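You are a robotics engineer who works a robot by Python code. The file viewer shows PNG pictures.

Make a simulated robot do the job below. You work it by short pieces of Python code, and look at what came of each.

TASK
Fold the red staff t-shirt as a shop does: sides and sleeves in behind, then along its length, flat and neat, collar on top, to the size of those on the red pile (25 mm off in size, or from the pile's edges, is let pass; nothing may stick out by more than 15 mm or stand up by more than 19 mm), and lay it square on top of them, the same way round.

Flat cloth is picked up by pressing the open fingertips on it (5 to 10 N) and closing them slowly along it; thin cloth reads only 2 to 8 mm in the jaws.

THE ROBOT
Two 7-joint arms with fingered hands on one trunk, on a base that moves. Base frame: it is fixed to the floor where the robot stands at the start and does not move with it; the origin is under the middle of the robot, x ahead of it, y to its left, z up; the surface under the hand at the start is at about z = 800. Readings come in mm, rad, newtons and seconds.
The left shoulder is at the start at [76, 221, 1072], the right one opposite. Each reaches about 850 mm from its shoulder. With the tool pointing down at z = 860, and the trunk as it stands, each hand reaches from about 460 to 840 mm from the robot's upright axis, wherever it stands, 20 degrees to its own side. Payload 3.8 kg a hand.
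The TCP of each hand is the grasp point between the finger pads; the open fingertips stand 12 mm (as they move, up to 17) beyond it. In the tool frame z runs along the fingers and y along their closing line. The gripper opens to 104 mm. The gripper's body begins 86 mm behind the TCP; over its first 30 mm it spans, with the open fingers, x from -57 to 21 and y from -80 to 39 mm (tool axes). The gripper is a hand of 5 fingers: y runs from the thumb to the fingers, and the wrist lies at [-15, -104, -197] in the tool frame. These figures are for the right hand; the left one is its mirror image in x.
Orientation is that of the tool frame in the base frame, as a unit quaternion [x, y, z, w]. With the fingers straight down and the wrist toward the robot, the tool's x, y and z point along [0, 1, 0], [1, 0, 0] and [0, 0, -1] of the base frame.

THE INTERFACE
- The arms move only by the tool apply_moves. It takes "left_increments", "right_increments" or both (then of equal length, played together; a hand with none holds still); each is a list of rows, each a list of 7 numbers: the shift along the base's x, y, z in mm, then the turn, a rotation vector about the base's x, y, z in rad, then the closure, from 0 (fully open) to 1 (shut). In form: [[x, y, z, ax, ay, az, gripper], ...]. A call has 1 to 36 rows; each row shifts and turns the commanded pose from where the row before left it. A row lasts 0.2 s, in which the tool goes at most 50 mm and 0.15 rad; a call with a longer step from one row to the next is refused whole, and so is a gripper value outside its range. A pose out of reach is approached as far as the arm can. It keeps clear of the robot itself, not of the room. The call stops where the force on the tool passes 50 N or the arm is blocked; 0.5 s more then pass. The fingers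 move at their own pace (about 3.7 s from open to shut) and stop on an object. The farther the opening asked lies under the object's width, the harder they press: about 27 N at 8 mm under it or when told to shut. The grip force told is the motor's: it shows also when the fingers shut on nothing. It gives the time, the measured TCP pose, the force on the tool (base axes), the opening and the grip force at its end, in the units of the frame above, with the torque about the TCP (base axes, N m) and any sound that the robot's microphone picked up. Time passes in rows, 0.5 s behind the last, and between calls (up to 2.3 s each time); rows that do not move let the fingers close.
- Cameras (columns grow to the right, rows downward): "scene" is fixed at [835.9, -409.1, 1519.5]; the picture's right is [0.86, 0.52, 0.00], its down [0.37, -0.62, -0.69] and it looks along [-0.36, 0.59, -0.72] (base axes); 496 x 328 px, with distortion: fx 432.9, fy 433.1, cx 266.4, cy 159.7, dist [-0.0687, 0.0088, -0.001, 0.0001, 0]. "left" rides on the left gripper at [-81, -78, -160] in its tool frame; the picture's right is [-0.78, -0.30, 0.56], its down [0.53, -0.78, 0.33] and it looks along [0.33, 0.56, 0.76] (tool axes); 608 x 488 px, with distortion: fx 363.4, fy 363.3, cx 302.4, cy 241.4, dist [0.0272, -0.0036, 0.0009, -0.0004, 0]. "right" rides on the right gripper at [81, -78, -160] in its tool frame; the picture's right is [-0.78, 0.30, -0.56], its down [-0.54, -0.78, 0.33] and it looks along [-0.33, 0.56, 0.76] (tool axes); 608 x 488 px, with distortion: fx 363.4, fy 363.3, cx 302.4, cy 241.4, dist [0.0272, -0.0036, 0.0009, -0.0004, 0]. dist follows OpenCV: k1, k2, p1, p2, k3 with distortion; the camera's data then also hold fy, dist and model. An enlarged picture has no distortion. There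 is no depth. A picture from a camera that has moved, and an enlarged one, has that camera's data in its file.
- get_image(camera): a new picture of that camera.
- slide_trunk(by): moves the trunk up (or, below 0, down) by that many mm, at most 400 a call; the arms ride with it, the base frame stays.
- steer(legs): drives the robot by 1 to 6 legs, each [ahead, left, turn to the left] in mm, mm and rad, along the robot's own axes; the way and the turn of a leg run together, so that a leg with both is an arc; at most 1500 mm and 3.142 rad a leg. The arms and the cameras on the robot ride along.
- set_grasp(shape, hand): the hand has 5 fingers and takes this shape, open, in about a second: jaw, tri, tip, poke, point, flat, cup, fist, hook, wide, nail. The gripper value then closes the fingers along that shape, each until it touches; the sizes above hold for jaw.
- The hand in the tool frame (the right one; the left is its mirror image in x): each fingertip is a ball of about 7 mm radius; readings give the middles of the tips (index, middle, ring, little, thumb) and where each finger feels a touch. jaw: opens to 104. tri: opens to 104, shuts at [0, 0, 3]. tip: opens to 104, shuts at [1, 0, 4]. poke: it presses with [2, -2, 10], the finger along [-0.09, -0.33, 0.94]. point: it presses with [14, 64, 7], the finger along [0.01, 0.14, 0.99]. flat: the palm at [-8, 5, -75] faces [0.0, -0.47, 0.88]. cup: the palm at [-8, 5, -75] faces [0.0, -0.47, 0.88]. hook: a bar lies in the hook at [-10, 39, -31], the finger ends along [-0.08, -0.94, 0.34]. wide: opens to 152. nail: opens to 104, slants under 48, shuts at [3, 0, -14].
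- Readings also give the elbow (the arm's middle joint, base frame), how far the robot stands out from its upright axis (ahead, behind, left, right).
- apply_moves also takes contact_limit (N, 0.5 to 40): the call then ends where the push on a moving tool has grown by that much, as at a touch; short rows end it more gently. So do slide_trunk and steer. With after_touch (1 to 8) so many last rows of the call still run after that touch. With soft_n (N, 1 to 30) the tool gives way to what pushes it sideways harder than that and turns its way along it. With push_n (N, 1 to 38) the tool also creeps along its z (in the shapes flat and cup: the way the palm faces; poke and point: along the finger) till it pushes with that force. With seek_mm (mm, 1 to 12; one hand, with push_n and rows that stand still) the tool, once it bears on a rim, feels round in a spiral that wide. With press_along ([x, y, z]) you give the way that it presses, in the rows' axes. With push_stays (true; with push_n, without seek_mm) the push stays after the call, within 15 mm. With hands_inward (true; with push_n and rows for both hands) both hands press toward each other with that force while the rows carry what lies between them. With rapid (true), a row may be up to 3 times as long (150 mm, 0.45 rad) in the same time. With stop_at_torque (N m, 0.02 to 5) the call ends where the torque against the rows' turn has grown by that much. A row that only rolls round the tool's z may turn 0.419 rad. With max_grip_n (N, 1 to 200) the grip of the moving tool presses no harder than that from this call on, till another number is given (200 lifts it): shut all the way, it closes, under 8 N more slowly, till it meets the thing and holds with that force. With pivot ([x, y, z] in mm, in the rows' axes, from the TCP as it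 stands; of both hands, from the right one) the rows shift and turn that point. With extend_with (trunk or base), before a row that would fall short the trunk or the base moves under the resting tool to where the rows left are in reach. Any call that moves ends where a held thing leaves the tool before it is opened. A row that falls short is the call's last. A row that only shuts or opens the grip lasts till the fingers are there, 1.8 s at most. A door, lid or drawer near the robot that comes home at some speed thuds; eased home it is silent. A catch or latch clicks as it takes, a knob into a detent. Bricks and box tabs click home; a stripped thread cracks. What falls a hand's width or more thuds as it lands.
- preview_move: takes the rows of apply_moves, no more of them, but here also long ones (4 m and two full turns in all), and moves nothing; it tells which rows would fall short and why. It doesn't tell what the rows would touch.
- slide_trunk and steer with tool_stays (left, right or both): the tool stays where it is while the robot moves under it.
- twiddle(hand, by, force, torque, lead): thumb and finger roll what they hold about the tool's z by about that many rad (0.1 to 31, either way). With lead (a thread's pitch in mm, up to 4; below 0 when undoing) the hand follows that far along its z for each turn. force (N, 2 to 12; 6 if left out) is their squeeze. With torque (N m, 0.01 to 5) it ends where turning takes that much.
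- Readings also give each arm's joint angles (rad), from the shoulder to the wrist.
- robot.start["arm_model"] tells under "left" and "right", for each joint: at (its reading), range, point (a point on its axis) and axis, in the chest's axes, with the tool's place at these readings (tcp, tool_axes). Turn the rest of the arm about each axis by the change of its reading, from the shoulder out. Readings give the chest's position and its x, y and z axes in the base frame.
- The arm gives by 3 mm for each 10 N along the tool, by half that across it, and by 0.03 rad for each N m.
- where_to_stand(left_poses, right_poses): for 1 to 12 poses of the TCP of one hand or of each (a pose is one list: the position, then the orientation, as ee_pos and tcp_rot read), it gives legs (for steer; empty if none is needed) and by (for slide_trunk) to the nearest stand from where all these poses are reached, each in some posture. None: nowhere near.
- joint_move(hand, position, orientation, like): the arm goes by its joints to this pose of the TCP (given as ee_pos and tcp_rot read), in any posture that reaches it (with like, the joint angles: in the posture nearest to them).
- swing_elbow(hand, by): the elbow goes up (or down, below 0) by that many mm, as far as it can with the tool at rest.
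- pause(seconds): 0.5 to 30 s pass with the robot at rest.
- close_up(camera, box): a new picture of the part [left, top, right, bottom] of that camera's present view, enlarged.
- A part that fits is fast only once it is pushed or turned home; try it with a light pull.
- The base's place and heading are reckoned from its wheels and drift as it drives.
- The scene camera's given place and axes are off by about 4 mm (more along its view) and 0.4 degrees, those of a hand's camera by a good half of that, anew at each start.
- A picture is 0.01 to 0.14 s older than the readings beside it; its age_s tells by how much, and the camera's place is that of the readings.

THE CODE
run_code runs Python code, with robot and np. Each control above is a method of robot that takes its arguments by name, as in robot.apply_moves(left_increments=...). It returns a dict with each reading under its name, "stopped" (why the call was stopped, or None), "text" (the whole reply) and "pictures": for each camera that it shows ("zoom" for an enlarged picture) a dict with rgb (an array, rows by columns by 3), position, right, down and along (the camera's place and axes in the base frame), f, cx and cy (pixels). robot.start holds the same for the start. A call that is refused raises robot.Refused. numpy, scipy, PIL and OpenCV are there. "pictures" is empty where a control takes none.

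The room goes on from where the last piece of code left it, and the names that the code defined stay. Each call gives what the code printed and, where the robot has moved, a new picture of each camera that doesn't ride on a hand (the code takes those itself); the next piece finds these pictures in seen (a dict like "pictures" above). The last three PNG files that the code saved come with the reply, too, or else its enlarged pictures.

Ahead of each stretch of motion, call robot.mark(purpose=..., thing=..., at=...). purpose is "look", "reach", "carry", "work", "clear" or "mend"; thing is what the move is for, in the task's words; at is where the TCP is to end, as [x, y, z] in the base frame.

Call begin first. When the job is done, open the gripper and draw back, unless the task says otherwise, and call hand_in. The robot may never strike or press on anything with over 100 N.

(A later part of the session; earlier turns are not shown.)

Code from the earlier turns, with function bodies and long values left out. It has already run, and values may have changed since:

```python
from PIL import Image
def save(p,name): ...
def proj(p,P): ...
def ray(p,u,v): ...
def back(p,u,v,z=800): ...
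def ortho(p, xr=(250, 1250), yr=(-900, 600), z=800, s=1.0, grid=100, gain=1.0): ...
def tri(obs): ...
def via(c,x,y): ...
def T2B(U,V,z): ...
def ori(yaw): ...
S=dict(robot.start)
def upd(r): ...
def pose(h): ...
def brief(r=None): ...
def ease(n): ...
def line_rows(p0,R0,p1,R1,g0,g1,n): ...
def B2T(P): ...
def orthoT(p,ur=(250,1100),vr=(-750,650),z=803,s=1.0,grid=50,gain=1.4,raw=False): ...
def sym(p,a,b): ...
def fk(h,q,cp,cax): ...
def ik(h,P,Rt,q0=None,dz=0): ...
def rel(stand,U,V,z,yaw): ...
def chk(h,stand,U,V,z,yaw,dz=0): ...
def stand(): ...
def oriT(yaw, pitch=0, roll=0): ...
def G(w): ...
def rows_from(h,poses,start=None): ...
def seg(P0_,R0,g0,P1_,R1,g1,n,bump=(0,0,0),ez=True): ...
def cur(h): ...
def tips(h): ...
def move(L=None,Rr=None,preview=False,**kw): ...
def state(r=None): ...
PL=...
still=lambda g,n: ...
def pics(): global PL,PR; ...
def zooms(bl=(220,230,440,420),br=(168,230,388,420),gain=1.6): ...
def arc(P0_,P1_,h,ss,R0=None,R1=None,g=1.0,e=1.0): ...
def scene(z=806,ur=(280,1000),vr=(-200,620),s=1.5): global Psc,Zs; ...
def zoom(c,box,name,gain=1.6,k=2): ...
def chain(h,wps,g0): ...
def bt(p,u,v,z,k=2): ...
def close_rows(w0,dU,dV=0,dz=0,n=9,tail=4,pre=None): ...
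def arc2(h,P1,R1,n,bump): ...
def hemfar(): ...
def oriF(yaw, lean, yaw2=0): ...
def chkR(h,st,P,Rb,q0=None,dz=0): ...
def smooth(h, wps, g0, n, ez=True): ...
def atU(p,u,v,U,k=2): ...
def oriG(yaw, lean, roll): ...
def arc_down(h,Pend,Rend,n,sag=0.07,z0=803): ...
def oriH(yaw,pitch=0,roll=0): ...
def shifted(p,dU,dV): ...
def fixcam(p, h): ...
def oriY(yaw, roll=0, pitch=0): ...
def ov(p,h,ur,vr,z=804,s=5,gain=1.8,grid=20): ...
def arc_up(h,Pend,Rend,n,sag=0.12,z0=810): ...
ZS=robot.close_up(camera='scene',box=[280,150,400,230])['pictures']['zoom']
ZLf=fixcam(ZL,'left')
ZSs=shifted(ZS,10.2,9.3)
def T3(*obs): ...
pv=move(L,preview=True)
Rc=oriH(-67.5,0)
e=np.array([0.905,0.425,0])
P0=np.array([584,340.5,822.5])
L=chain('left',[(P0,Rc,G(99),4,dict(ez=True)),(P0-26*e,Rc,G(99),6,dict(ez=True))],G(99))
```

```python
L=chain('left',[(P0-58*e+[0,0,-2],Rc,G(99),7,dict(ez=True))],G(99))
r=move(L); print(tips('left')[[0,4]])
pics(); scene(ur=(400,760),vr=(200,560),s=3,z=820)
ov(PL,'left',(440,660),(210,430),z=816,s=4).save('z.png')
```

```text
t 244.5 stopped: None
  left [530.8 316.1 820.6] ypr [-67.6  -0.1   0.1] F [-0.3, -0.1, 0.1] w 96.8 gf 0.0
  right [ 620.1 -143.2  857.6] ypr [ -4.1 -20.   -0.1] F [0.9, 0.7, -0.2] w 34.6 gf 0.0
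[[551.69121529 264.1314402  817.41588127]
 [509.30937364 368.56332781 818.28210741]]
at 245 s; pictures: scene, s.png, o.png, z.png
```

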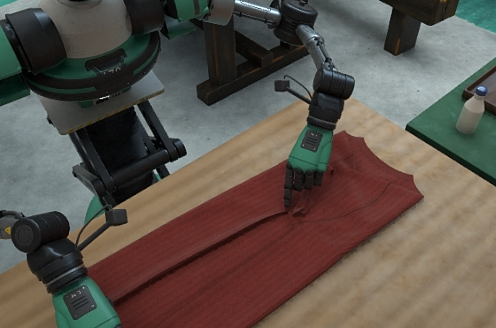

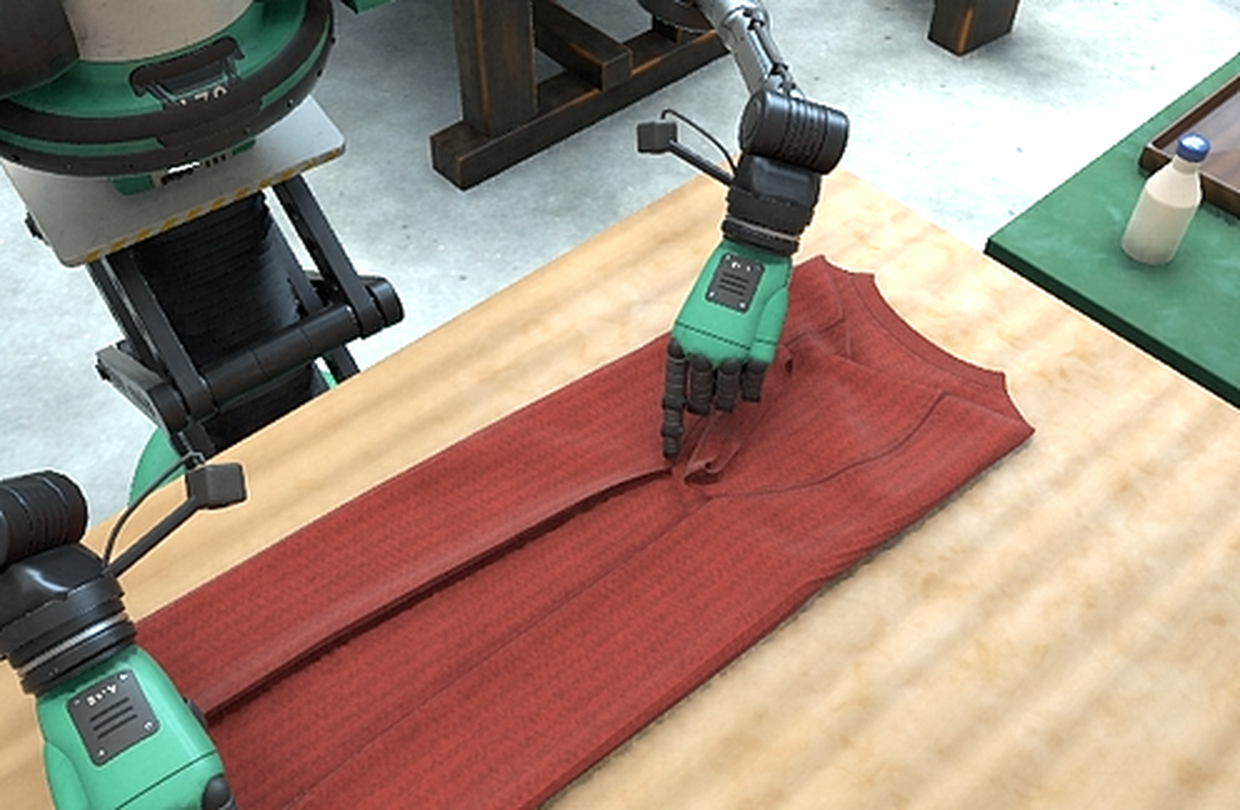

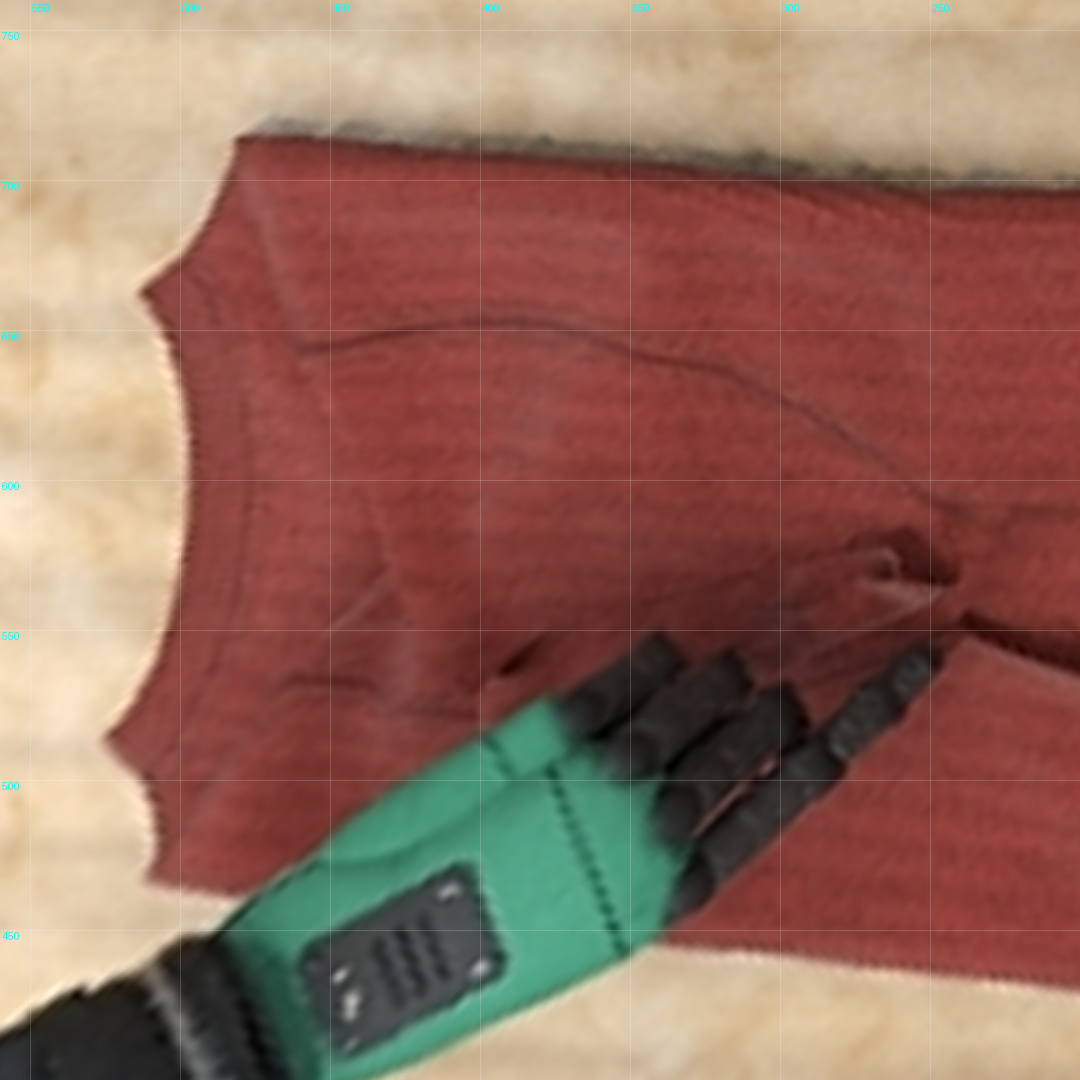

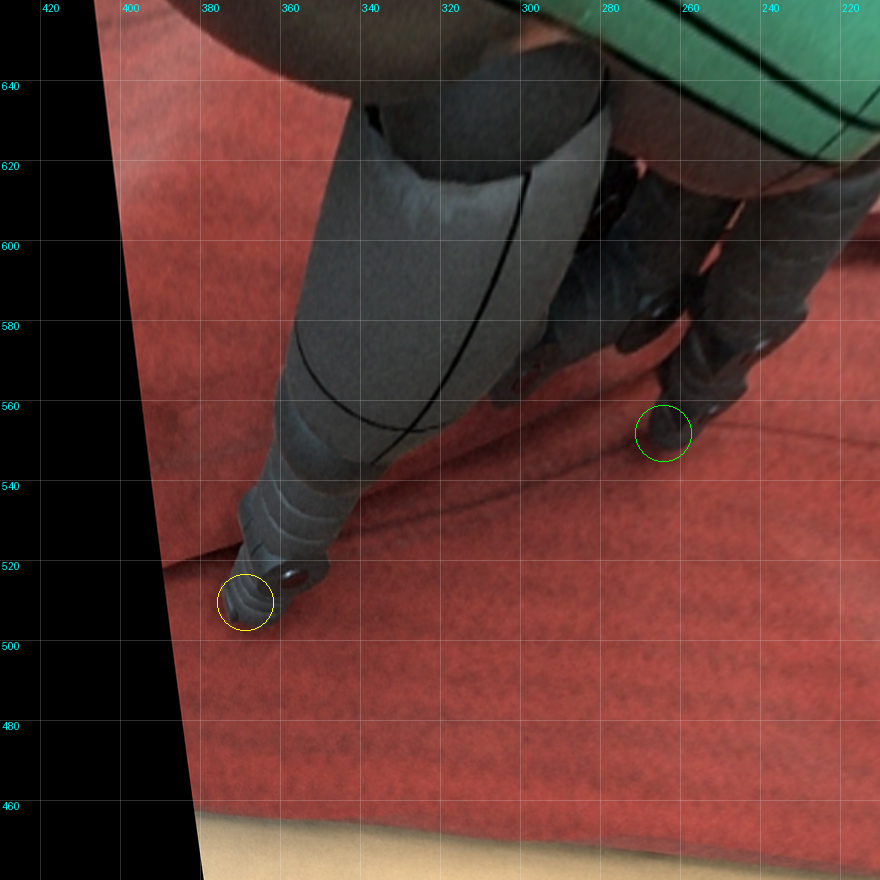

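```python
ZS=robot.close_up(camera='scene',box=[270,160,360,230])['pictures']['zoom']
Image.fromarray(np.clip(ZS['rgb']*1.4,0,255).astype(np.uint8)).resize((ZS['rgb'].shape[1]*2,ZS['rgb'].shape[0]*2),Image.LANCZOS).save('s.png')
Image.fromarray(np.clip(PL['rgb']*1.9,0,255).astype(np.uint8)).resize((1216,976),Image.LANCZOS).save('z.png')
```

```text
at 245 s; pictures: s.png, z.png
```

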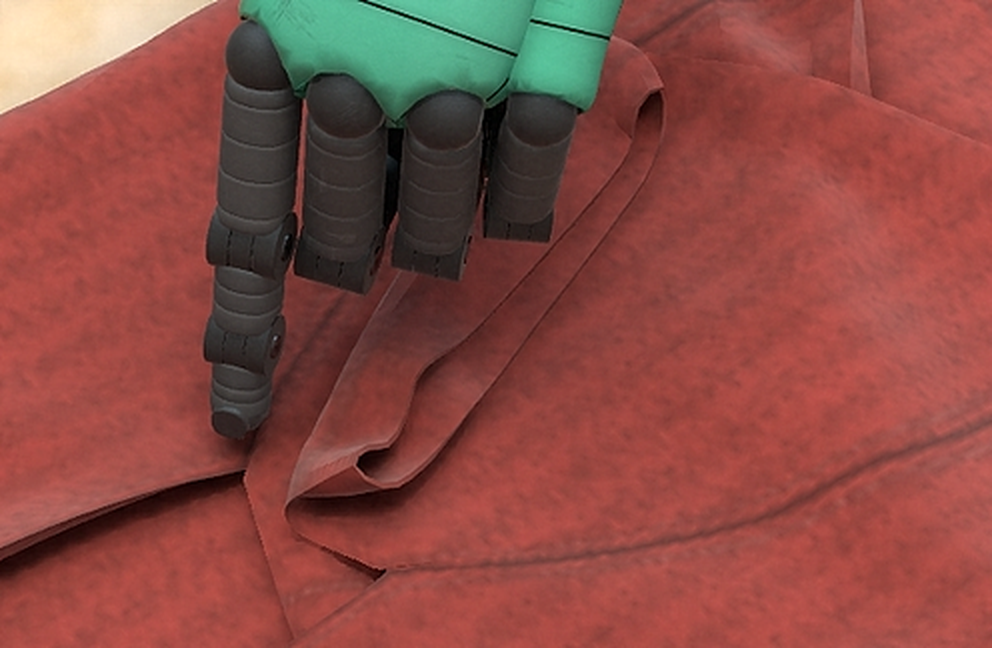

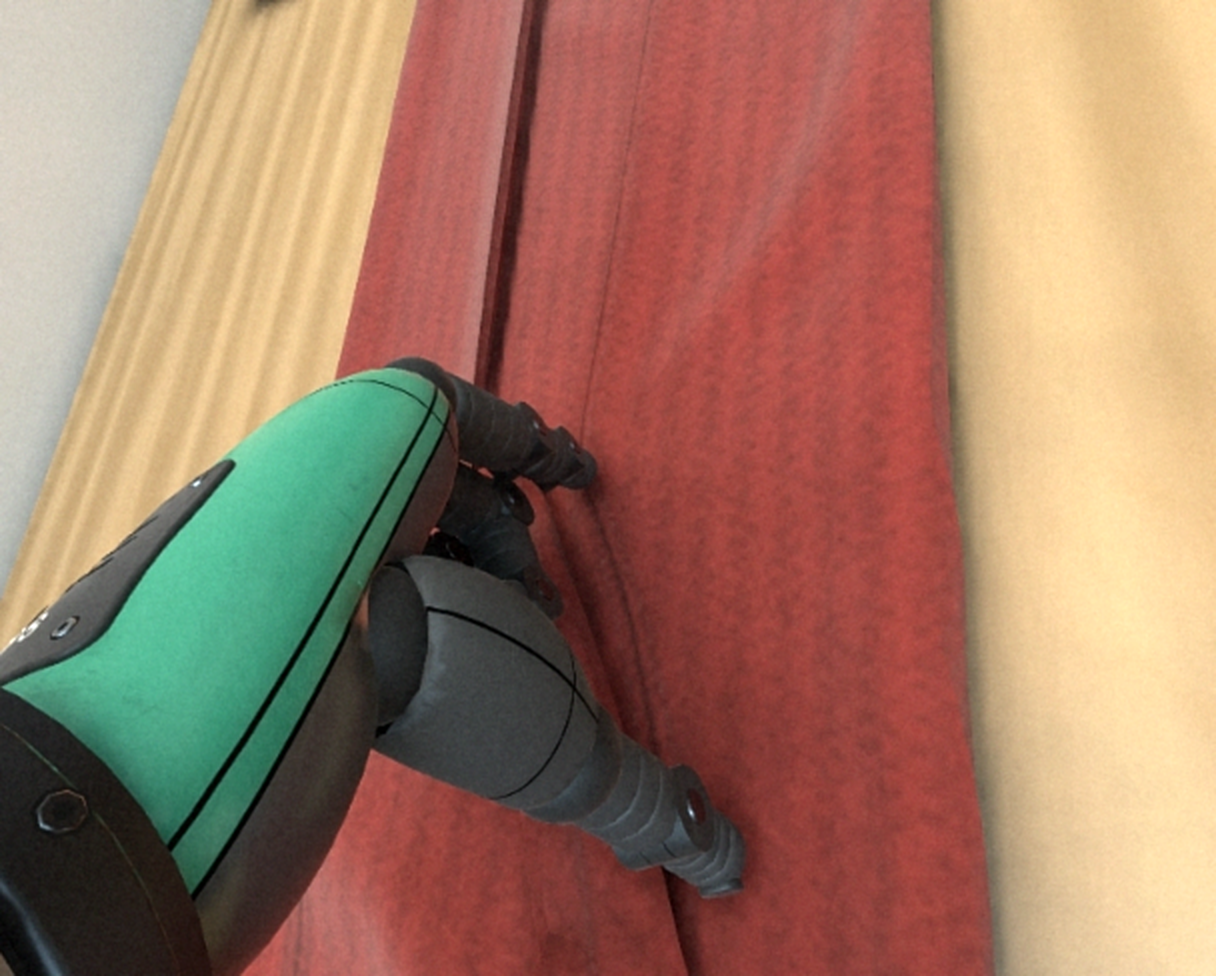

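```python
robot.mark(purpose='work',thing='red staff t-shirt, sweep the far cuff flat',at=[float(x) for x in T2B(*(P0-78*e))])
up=lambda P,z:np.r_[P[:2],z]
g=G(99)
L=smooth('left',[(up(P0-54*e,846),Rc,g),(up(P0-32*e,856),Rc,g),(up(P0-6*e,848),Rc,g),(up(P0-4*e,829),Rc,g)],g,10)
L+=smooth((L[-1][0],Rc),[(up(P0-30*e,827),Rc,g),(up(P0-50*e,824),Rc,g),(up(P0-74*e,821.5),Rc,g)],g,11)
r=move(L); print(tips('left')[[0,4]])
pics(); scene(ur=(400,760),vr=(200,560),s=3,z=820)
ZS=robot.close_up(camera='scene',box=[270,150,375,230])['pictures']['zoom']
Image.fromarray(np.clip(ZS['rgb']*1.4,0,255).astype(np.uint8)).resize((ZS['rgb'].shape[1]*2,ZS['rgb'].shape[0]*2),Image.LANCZOS).save('s.png')
Image.fromarray(np.clip(PL['rgb']*1.9,0,255).astype(np.uint8)).resize((1216,976),Image.LANCZOS).save('z.png')
```

```text
t 249.1 stopped: None
  left [517.4 308.6 821.6] ypr [-67.6  -0.1   0.1] F [-0.5, 0.0, 0.2] w 96.8 gf 0.1
  right [ 620.1 -143.1  857.7] ypr [ -4.1 -20.   -0.1] F [0.7, 0.6, -0.3] w 34.6 gf 0.1
[[538.30463682 256.6876833  818.41588127]
 [495.92279516 361.11957091 819.28210741]]
at 249 s; pictures: scene, o.png, s.png, z.png
```

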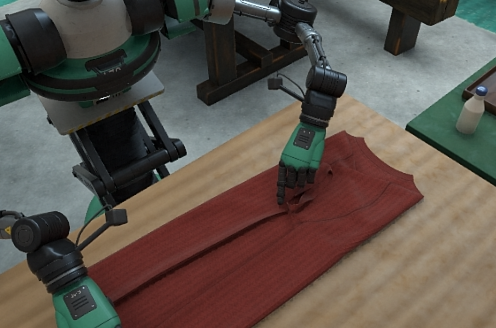

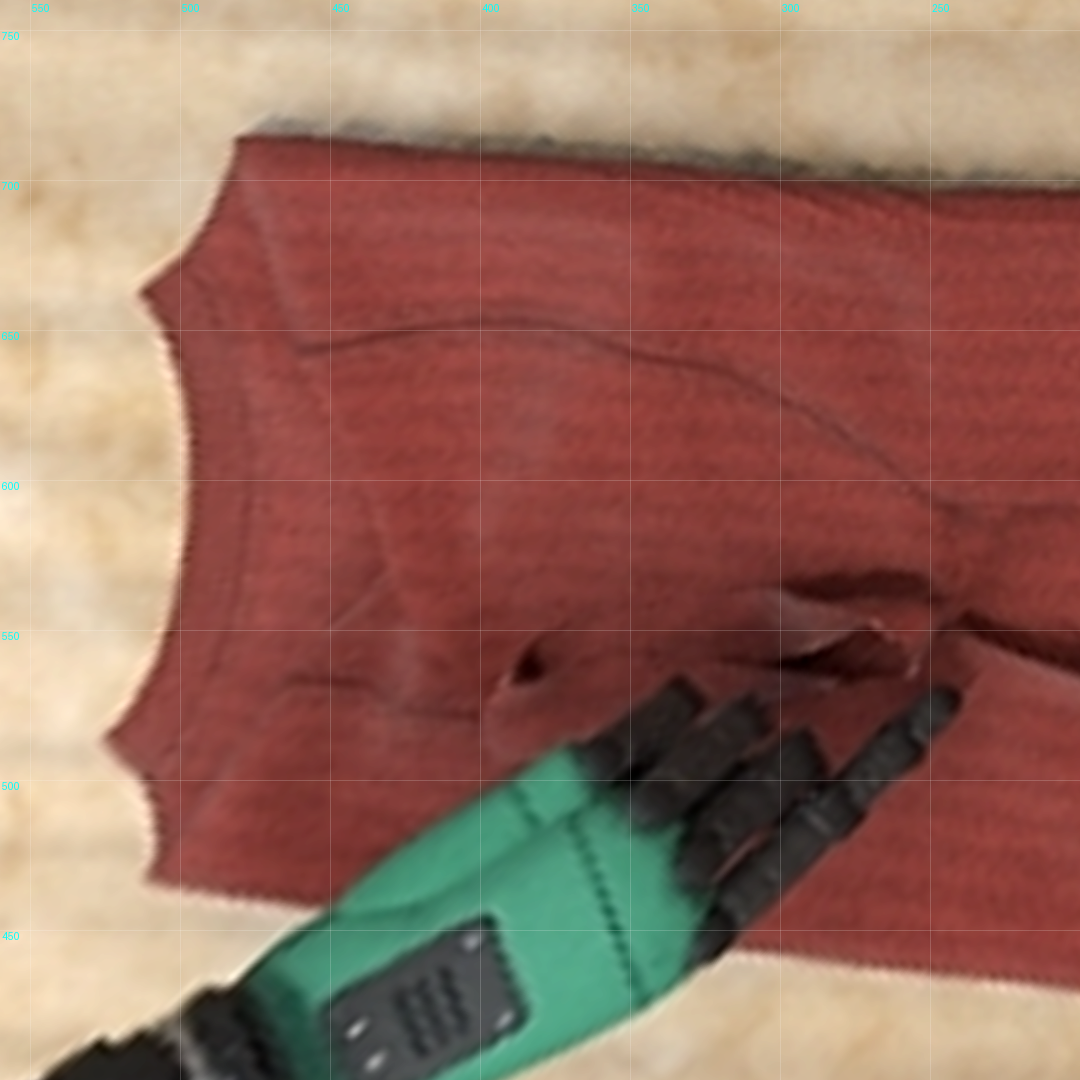

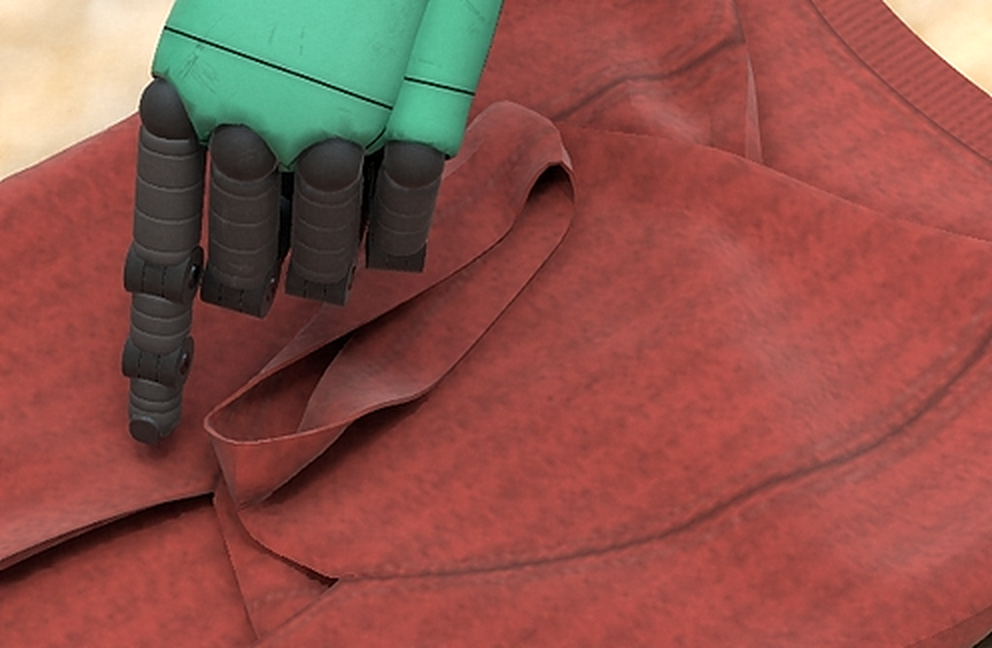

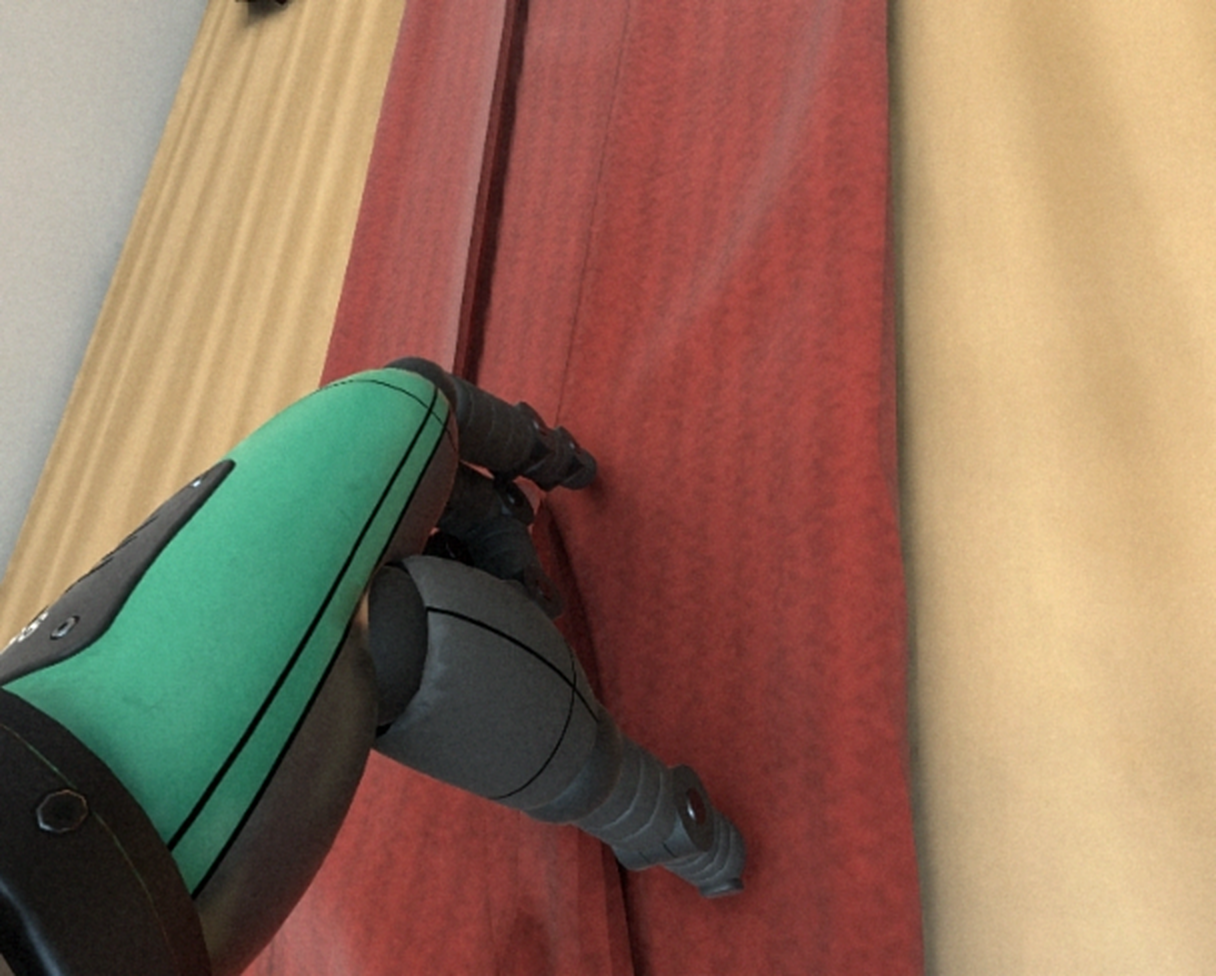

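```python
ZS0=ZS
Rp=oriH(22,-5)
robot.mark(purpose='mend',thing='red staff t-shirt, standing cuff of the far sleeve',at=[float(x) for x in T2B(548,372,858)])
L=smooth('left',[((516,318,850),oriH(-58,0),G(88)),((548,372,860),Rp,G(34))],G(99),16)
pv=move(L,preview=True); print(pv)
if pv.startswith('every'):
    r=move(L); print(tips('left')[[0,4]])
    pics()
    ZS=robot.close_up(camera='scene',box=[270,150,375,230])['pictures']['zoom']
    Image.fromarray(np.clip(ZS['rgb']*1.4,0,255).astype(np.uint8)).resize((ZS['rgb'].shape[1]*2,ZS['rgb'].shape[0]*2),Image.LANCZOS).save('s.png')
    ZL=robot.close_up(camera='left',box=[280,130,608,400])['pictures']['zoom']
    Image.fromarray(np.clip(ZL['rgb']*1.5,0,255).astype(np.uint8)).resize((1216,972),Image.LANCZOS).save('z.png')
```

```text
every row is in reach
t 253.1 stopped: None
  left [547.8 372.7 859.7] ypr [22.3  5.4 -0.1] F [-0.8, -0.2, 0.2] w 31.7 gf 0.1
  right [ 620.2 -143.1  857.7] ypr [ -4.1 -20.   -0.1] F [0.8, 0.8, -0.2] w 34.6 gf 0.0
[[568.64860698 381.12159042 854.07624379]
 [524.42403241 362.50948017 858.6791077 ]]
at 253 s; pictures: scene, h.png, s.png, z.png
```

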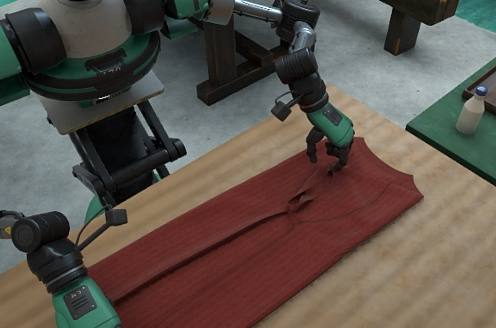

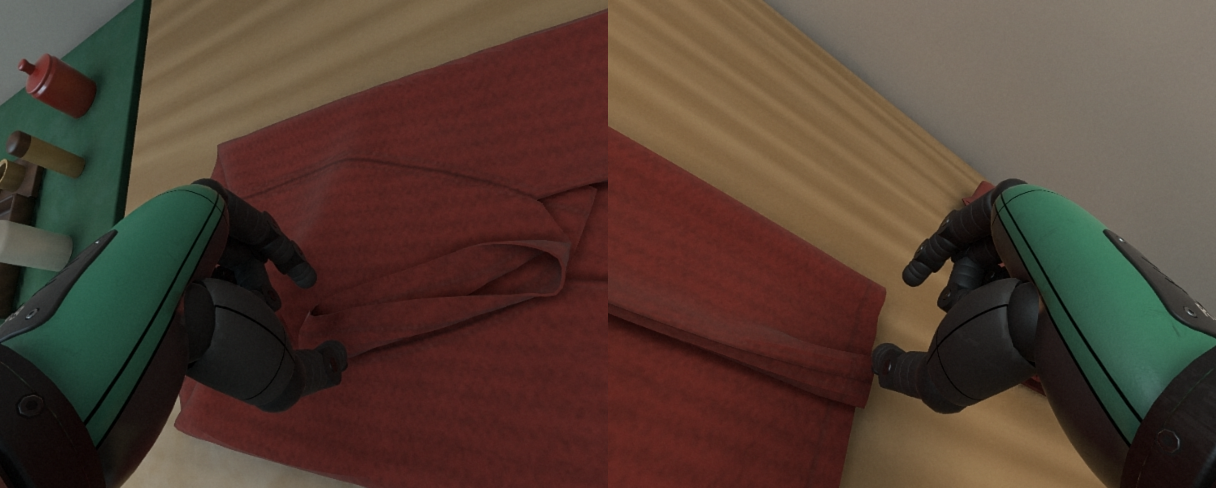

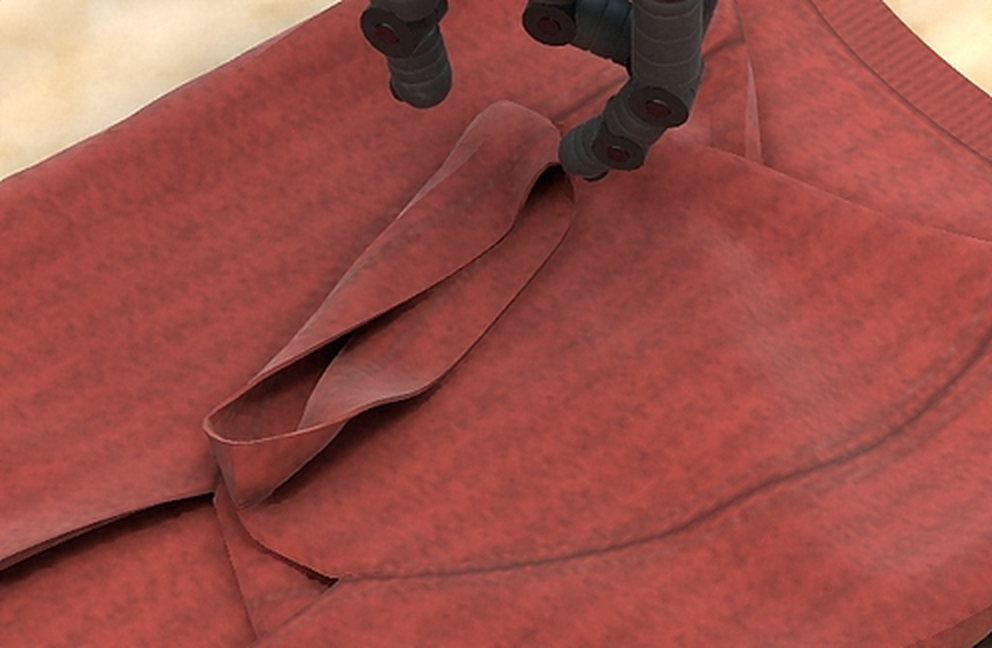

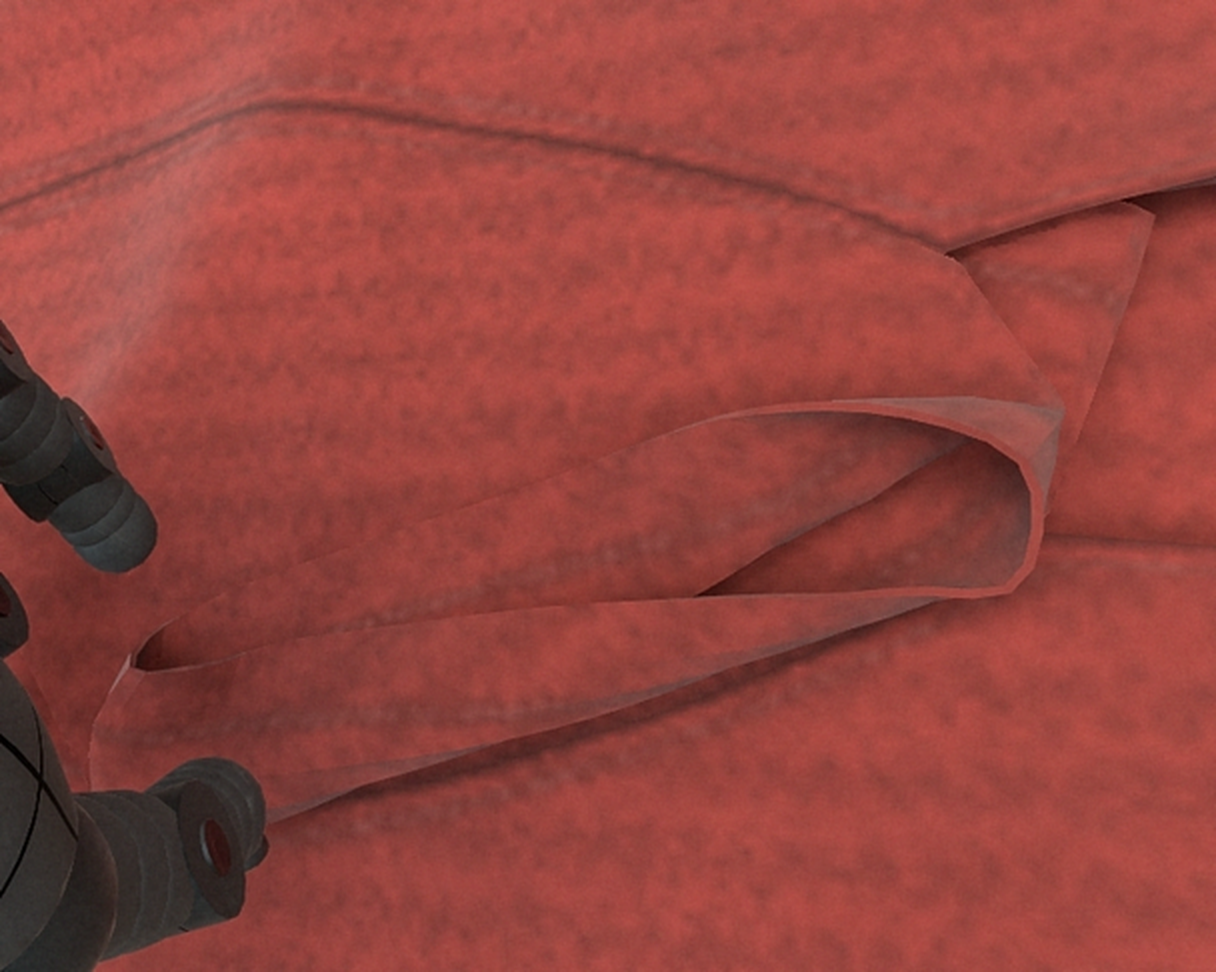

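```python
ZSs=shifted(ZS,10.2,9.3); ZLf=fixcam(ZL,'left')
def curve3(pa,ptsa,pb,ptsb,k=2):
    ptsb=np.array(ptsb,float); t=np.linspace(0,len(ptsb)-1,200); B=np.c_[np.interp(t,range(len(ptsb)),ptsb[:,0]),np.interp(t,range(len(ptsb)),ptsb[:,1])]
    for (u,v) in ptsa:
        best=min((tri([(pa,u/k,v/k),(pb,b[0]/k,b[1]/k)]) for b in B),key=lambda x:x[1][0])
        print('  ',(u,v),np.round(B2T(best[0]),1),round(best[1][0],1))
print('outer'); curve3(ZLf,[(135,662),(180,668),(250,652),(330,632),(450,615),(600,602),(700,595),(850,592),(1010,592)],ZSs,[(555,163),(530,188),(515,222),(480,255),(430,288),(340,337),(250,385),(207,420)])
print('inner'); curve3(ZLf,[(150,637),(175,620),(250,582),(420,520),(600,455),(740,410),(850,405),(980,440)],ZSs,[(570,170),(575,205),(555,245),(490,325),(440,380),(385,402),(340,425),(240,443),(210,433)])
print('armpit',T3((ZSs,338/2,580/2),(ZLf,946/2,254/2)))
print('tip',T3((ZSs,560/2,163/2),(ZLf,132/2,660/2)))
print('armhole seam'); curve3(ZLf,[(280,103),(500,133),(750,182)],ZSs,[(338,580),(520,570),(650,538),(760,492),(870,445),(940,395),(990,340)])
print('bend',[bt(ZLf,u,v,816) for u,v in[(280,818),(500,745),(750,662),(920,606)]])
print('scene index',bt(ZSs,583,155,tips('left')[0][2]),'thumb',bt(ZSs,425,85,tips('left')[4][2]))
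```

```text
outer
   (135, 662) [552.7 387.8 835.7] 1.6
   (180, 668) [551.9 383.  832.4] 0.0
   (250, 652) [554.  372.2 827.5] 0.0
   (330, 632) [556.1 358.5 825.6] 0.1
   (450, 615) [556.4 338.1 826.6] 0.0
   (600, 602) [555.2 315.2 829.2] 0.0
   (700, 595) [554.2 301.5 830.4] 0.2
   (850, 592) [552.4 283.7 831.6] 0.1
   (1010, 592) [550.5 266.5 829.2] 0.0
inner
   (150, 637) [557.3 387.4 834.3] 0.0
   (175, 620) [560.8 385.8 828.3] 0.0
   (250, 582) [566.4 373.1 824.4] 0.1
   (420, 520) [572.9 342.6 823.1] 0.2
   (600, 455) [577.8 312.8 825.5] 0.0
   (740, 410) [578.3 292.  834. ] 0.1
   (850, 405) [575.9 278.8 835.2] 0.2
   (980, 440) [568.7 266.  835.1] 0.1
armpit (array([600.9, 261.7, 813.3]), array([2.1, 2.1]))
tip (array([553.3, 389. , 835.1]), array([1.4, 1.4]))
armhole seam
   (280, 103) [657.8 361.5 823.1] 0.2
   (500, 133) [642.1 323.3 815.2] 0.1
   (750, 182) [621.  286.3 814. ] 0.0
bend [array([527.9, 374.1, 816. ]), array([537.4, 335.9, 816. ]), array([546.5, 298.7, 816. ]), array([551.9, 276.5, 816. ])]
scene index [566.  379.5 854.1] thumb [524.2 363.5 858.7]
at 253 s; pictures: none, as the robot has not moved
```

```python
Rp=oriH(15,-20)
robot.mark(purpose='mend',thing='red staff t-shirt, pinch the cuff corner of the far sleeve',at=[float(x) for x in T2B(549,382,833)])
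L=smooth('left',[((560,384,850),oriH(16,-17),G(28)),((560.5,385,833.5),Rp,G(27))],G(34),7)
pv=move(L,preview=True); print(pv)
if pv.startswith('every'):
    r=move(L); print(tips('left')[[0,4]])
    ZS=robot.close_up(camera='scene',box=[285,150,360,205])['pictures']['zoom']
    Image.fromarray(np.clip(ZS['rgb']*1.4,0,255).astype(np.uint8)).resize((ZS['rgb'].shape[1]*2,ZS['rgb'].shape[0]*2),Image.LANCZOS).save('s.png')
    ZL=robot.close_up(camera='left',box=[240,220,460,400])['pictures']['zoom']
    Image.fromarray(np.clip(ZL['rgb']*1.5,0,255).astype(np.uint8)).resize((1216,972),Image.LANCZOS).save('z.png')
```

```text
every row is in reach
t 254.8 stopped: None
  left [560.5 384.6 833.5] ypr [15.  19.8  0.2] F [-0.4, 0.3, 0.1] w 24.7 gf 0.1
  right [ 620.2 -143.1  857.6] ypr [ -4.1 -19.8  -0.1] F [0.9, 0.9, -0.1] w 34.6 gf 0.1
[[577.76532886 388.95980243 821.1525748 ]
 [540.12430219 378.52285156 838.71654839]]
at 255 s; pictures: scene, s.png, z.png
```

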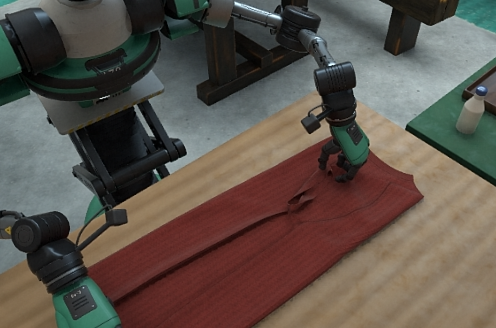

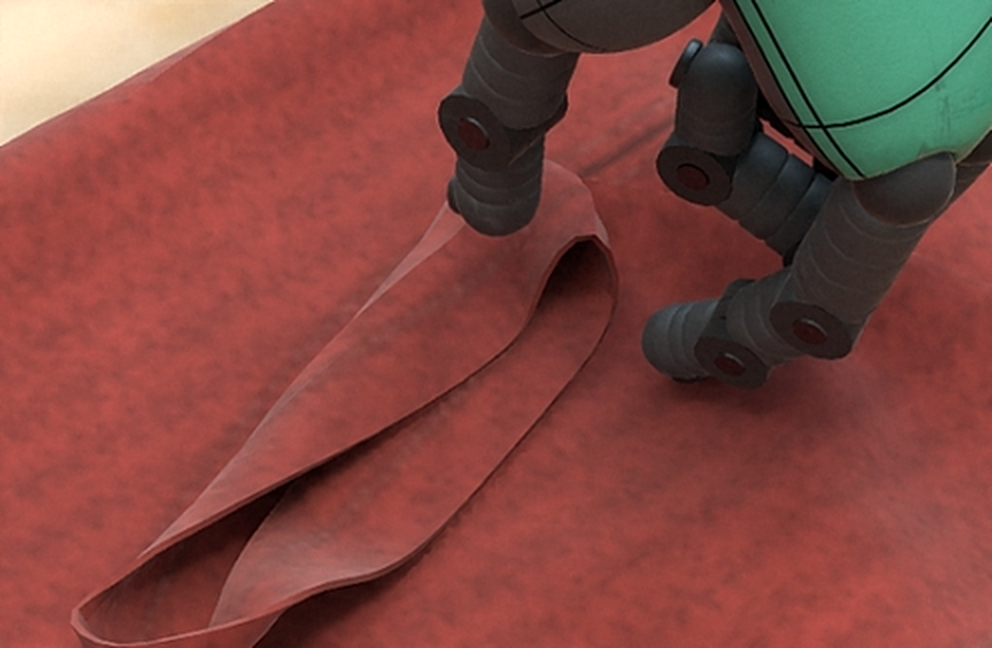

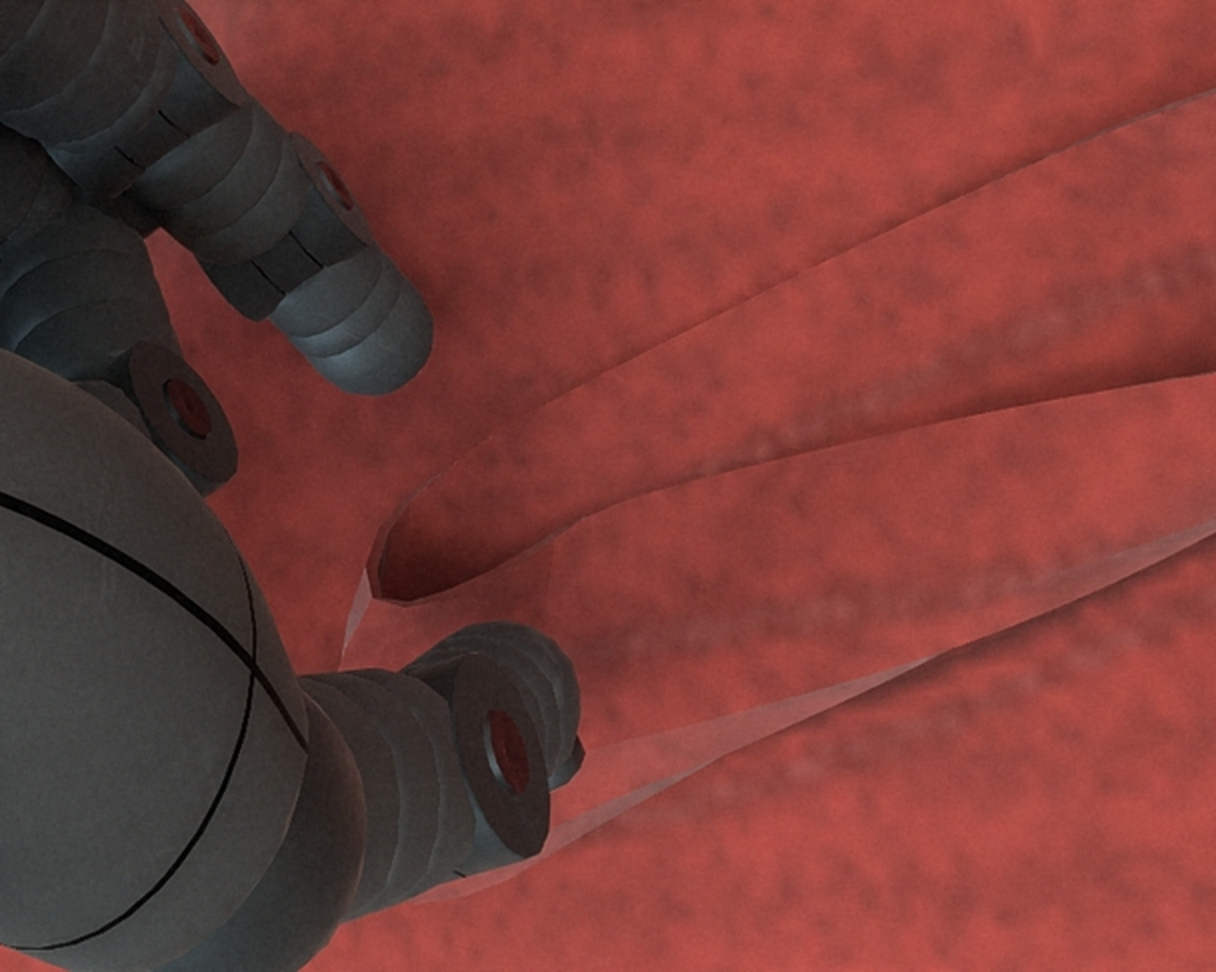

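```python
L=chain('left',[((551.5,382.3,833),Rp,G(26),3),((547.5,381,833),Rp,1.0,5),((547.5,381,833),Rp,1.0,3)],G(27))
r=move(L,max_grip_n=8); print(tips('left')[[0,4]])
ZS=robot.close_up(camera='scene',box=[285,150,360,205])['pictures']['zoom']
Image.fromarray(np.clip(ZS['rgb']*1.4,0,255).astype(np.uint8)).resize((ZS['rgb'].shape[1]*2,ZS['rgb'].shape[0]*2),Image.LANCZOS).save('s.png')
ZL=robot.close_up(camera='left',box=[240,220,460,400])['pictures']['zoom']
Image.fromarray(np.clip(ZL['rgb']*1.5,0,255).astype(np.uint8)).resize((1216,972),Image.LANCZOS).save('z.png')
```

```text
t 259.2 stopped: None
  left [547.8 381.6 833.3] ypr [14.9 20.1 -0.2] F [-0.6, 0.1, 0.0] w 0.0 gf 8.0
  right [ 620.1 -143.1  857.7] ypr [ -4.1 -20.   -0.1] F [0.8, 0.5, -0.2] w 34.6 gf 0.1
[[549.16879379 379.33644555 828.76104216]
 [539.89098678 380.59371566 831.91406754]]
at 259 s; pictures: scene, s.png, z.png
```

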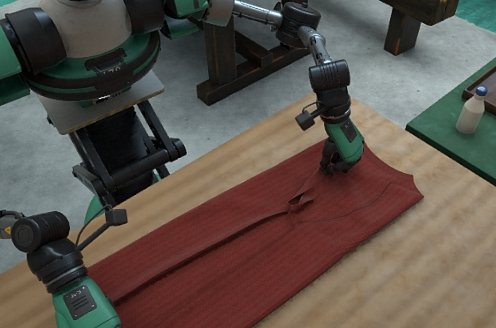

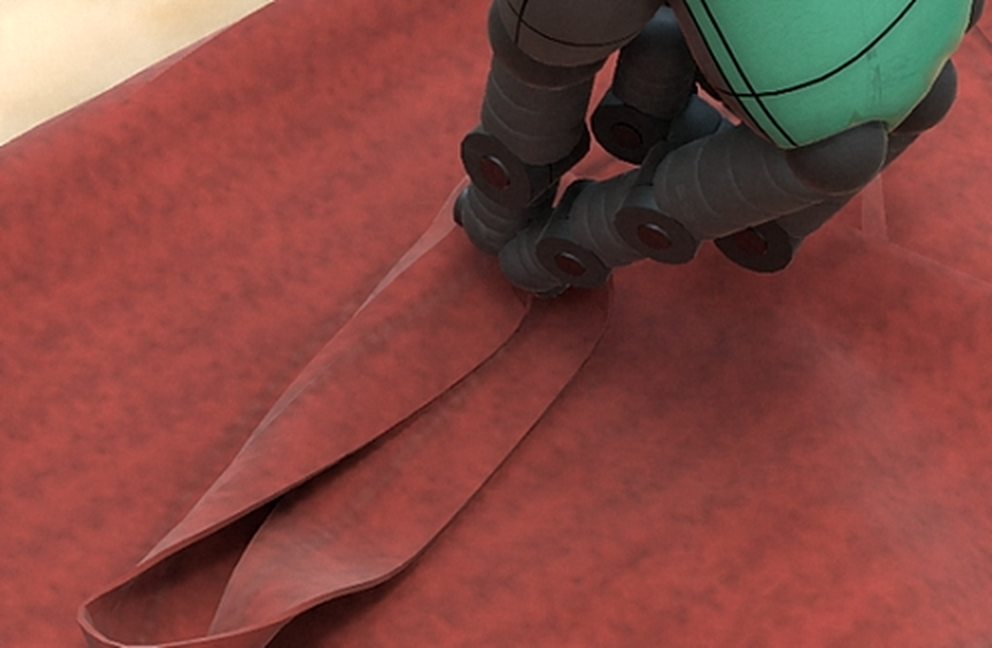

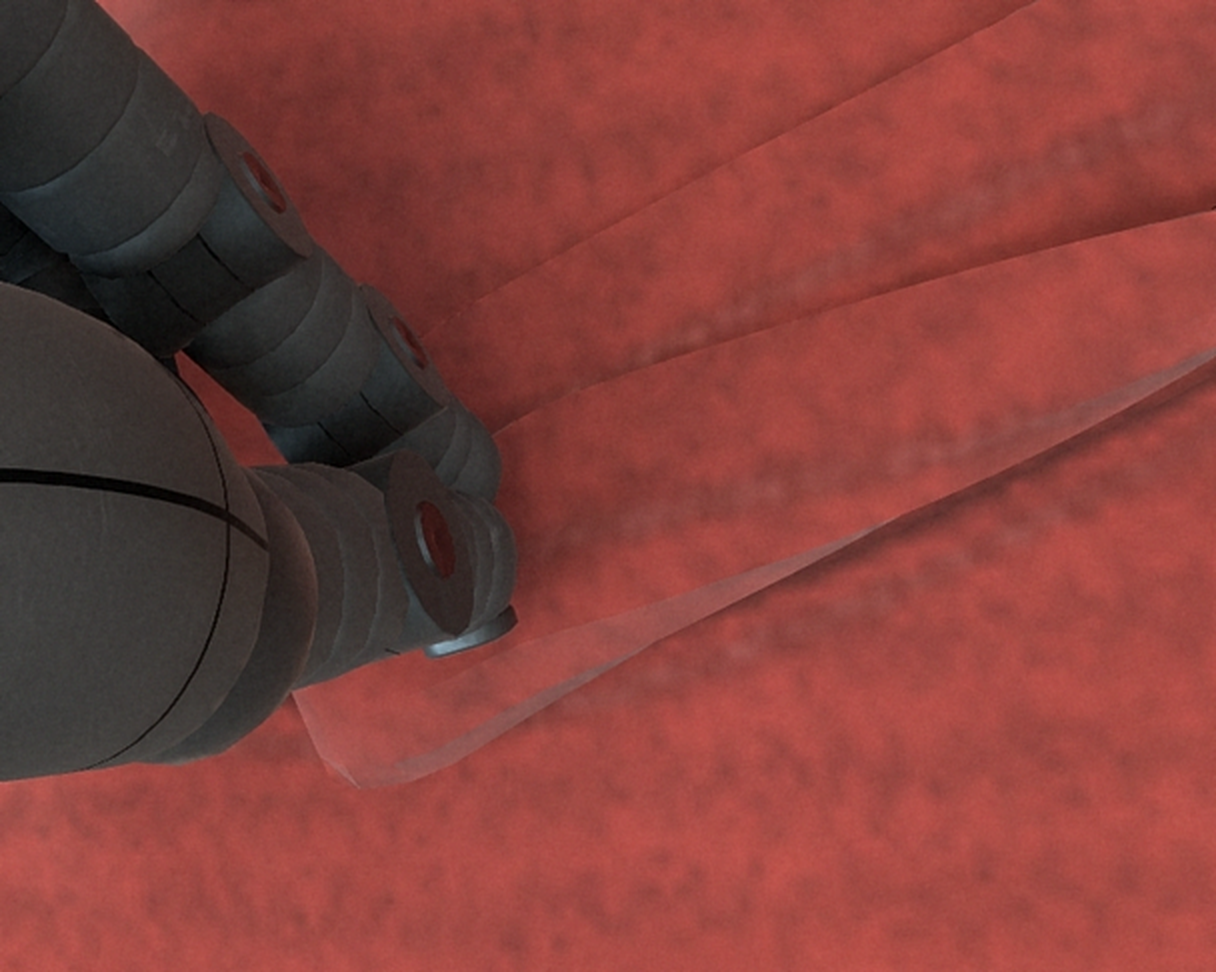

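```python
Rq=oriH(15,0)
robot.mark(purpose='mend',thing='red staff t-shirt, run a fingertip along the far cuff to open it flat',at=[float(x) for x in T2B(512,405,823)])
L=smooth('left',[((558,368,851),oriH(15,-16),1.0),((597,292,850),oriH(15,-2),1.0),((600,283,824),Rq,1.0)],1.0,10)
L+=smooth((L[-1][0],Rq),[((566,280,822),Rq,1.0),((550,292,821.5),Rq,1.0),((539,325,821.5),Rq,1.0)],1.0,11)
pv=move(L,preview=True); print(pv)
if pv.startswith('every'):
    r=move(L); print(tips('left')[[0,4]])
    ZS=robot.close_up(camera='scene',box=[270,150,375,230])['pictures']['zoom']
    Image.fromarray(np.clip(ZS['rgb']*1.4,0,255).astype(np.uint8)).resize((ZS['rgb'].shape[1]*2,ZS['rgb'].shape[0]*2),Image.LANCZOS).save('s.png')
    pics()
```

```text
every row is in reach
t 263.9 stopped: None
  left [539.3 324.9 820.9] ypr [14.6  0.1  0.2] F [-0.1, -0.3, 0.3] w 0.0 gf 8.3
  right [ 620.1 -143.2  857.7] ypr [ -4.1 -20.   -0.1] F [0.8, 0.8, -0.3] w 34.6 gf 0.2
[[537.95765293 321.39526027 819.09031112]
 [537.36313987 331.57779787 818.62935315]]
at 264 s; pictures: scene, s.png, h.png
```

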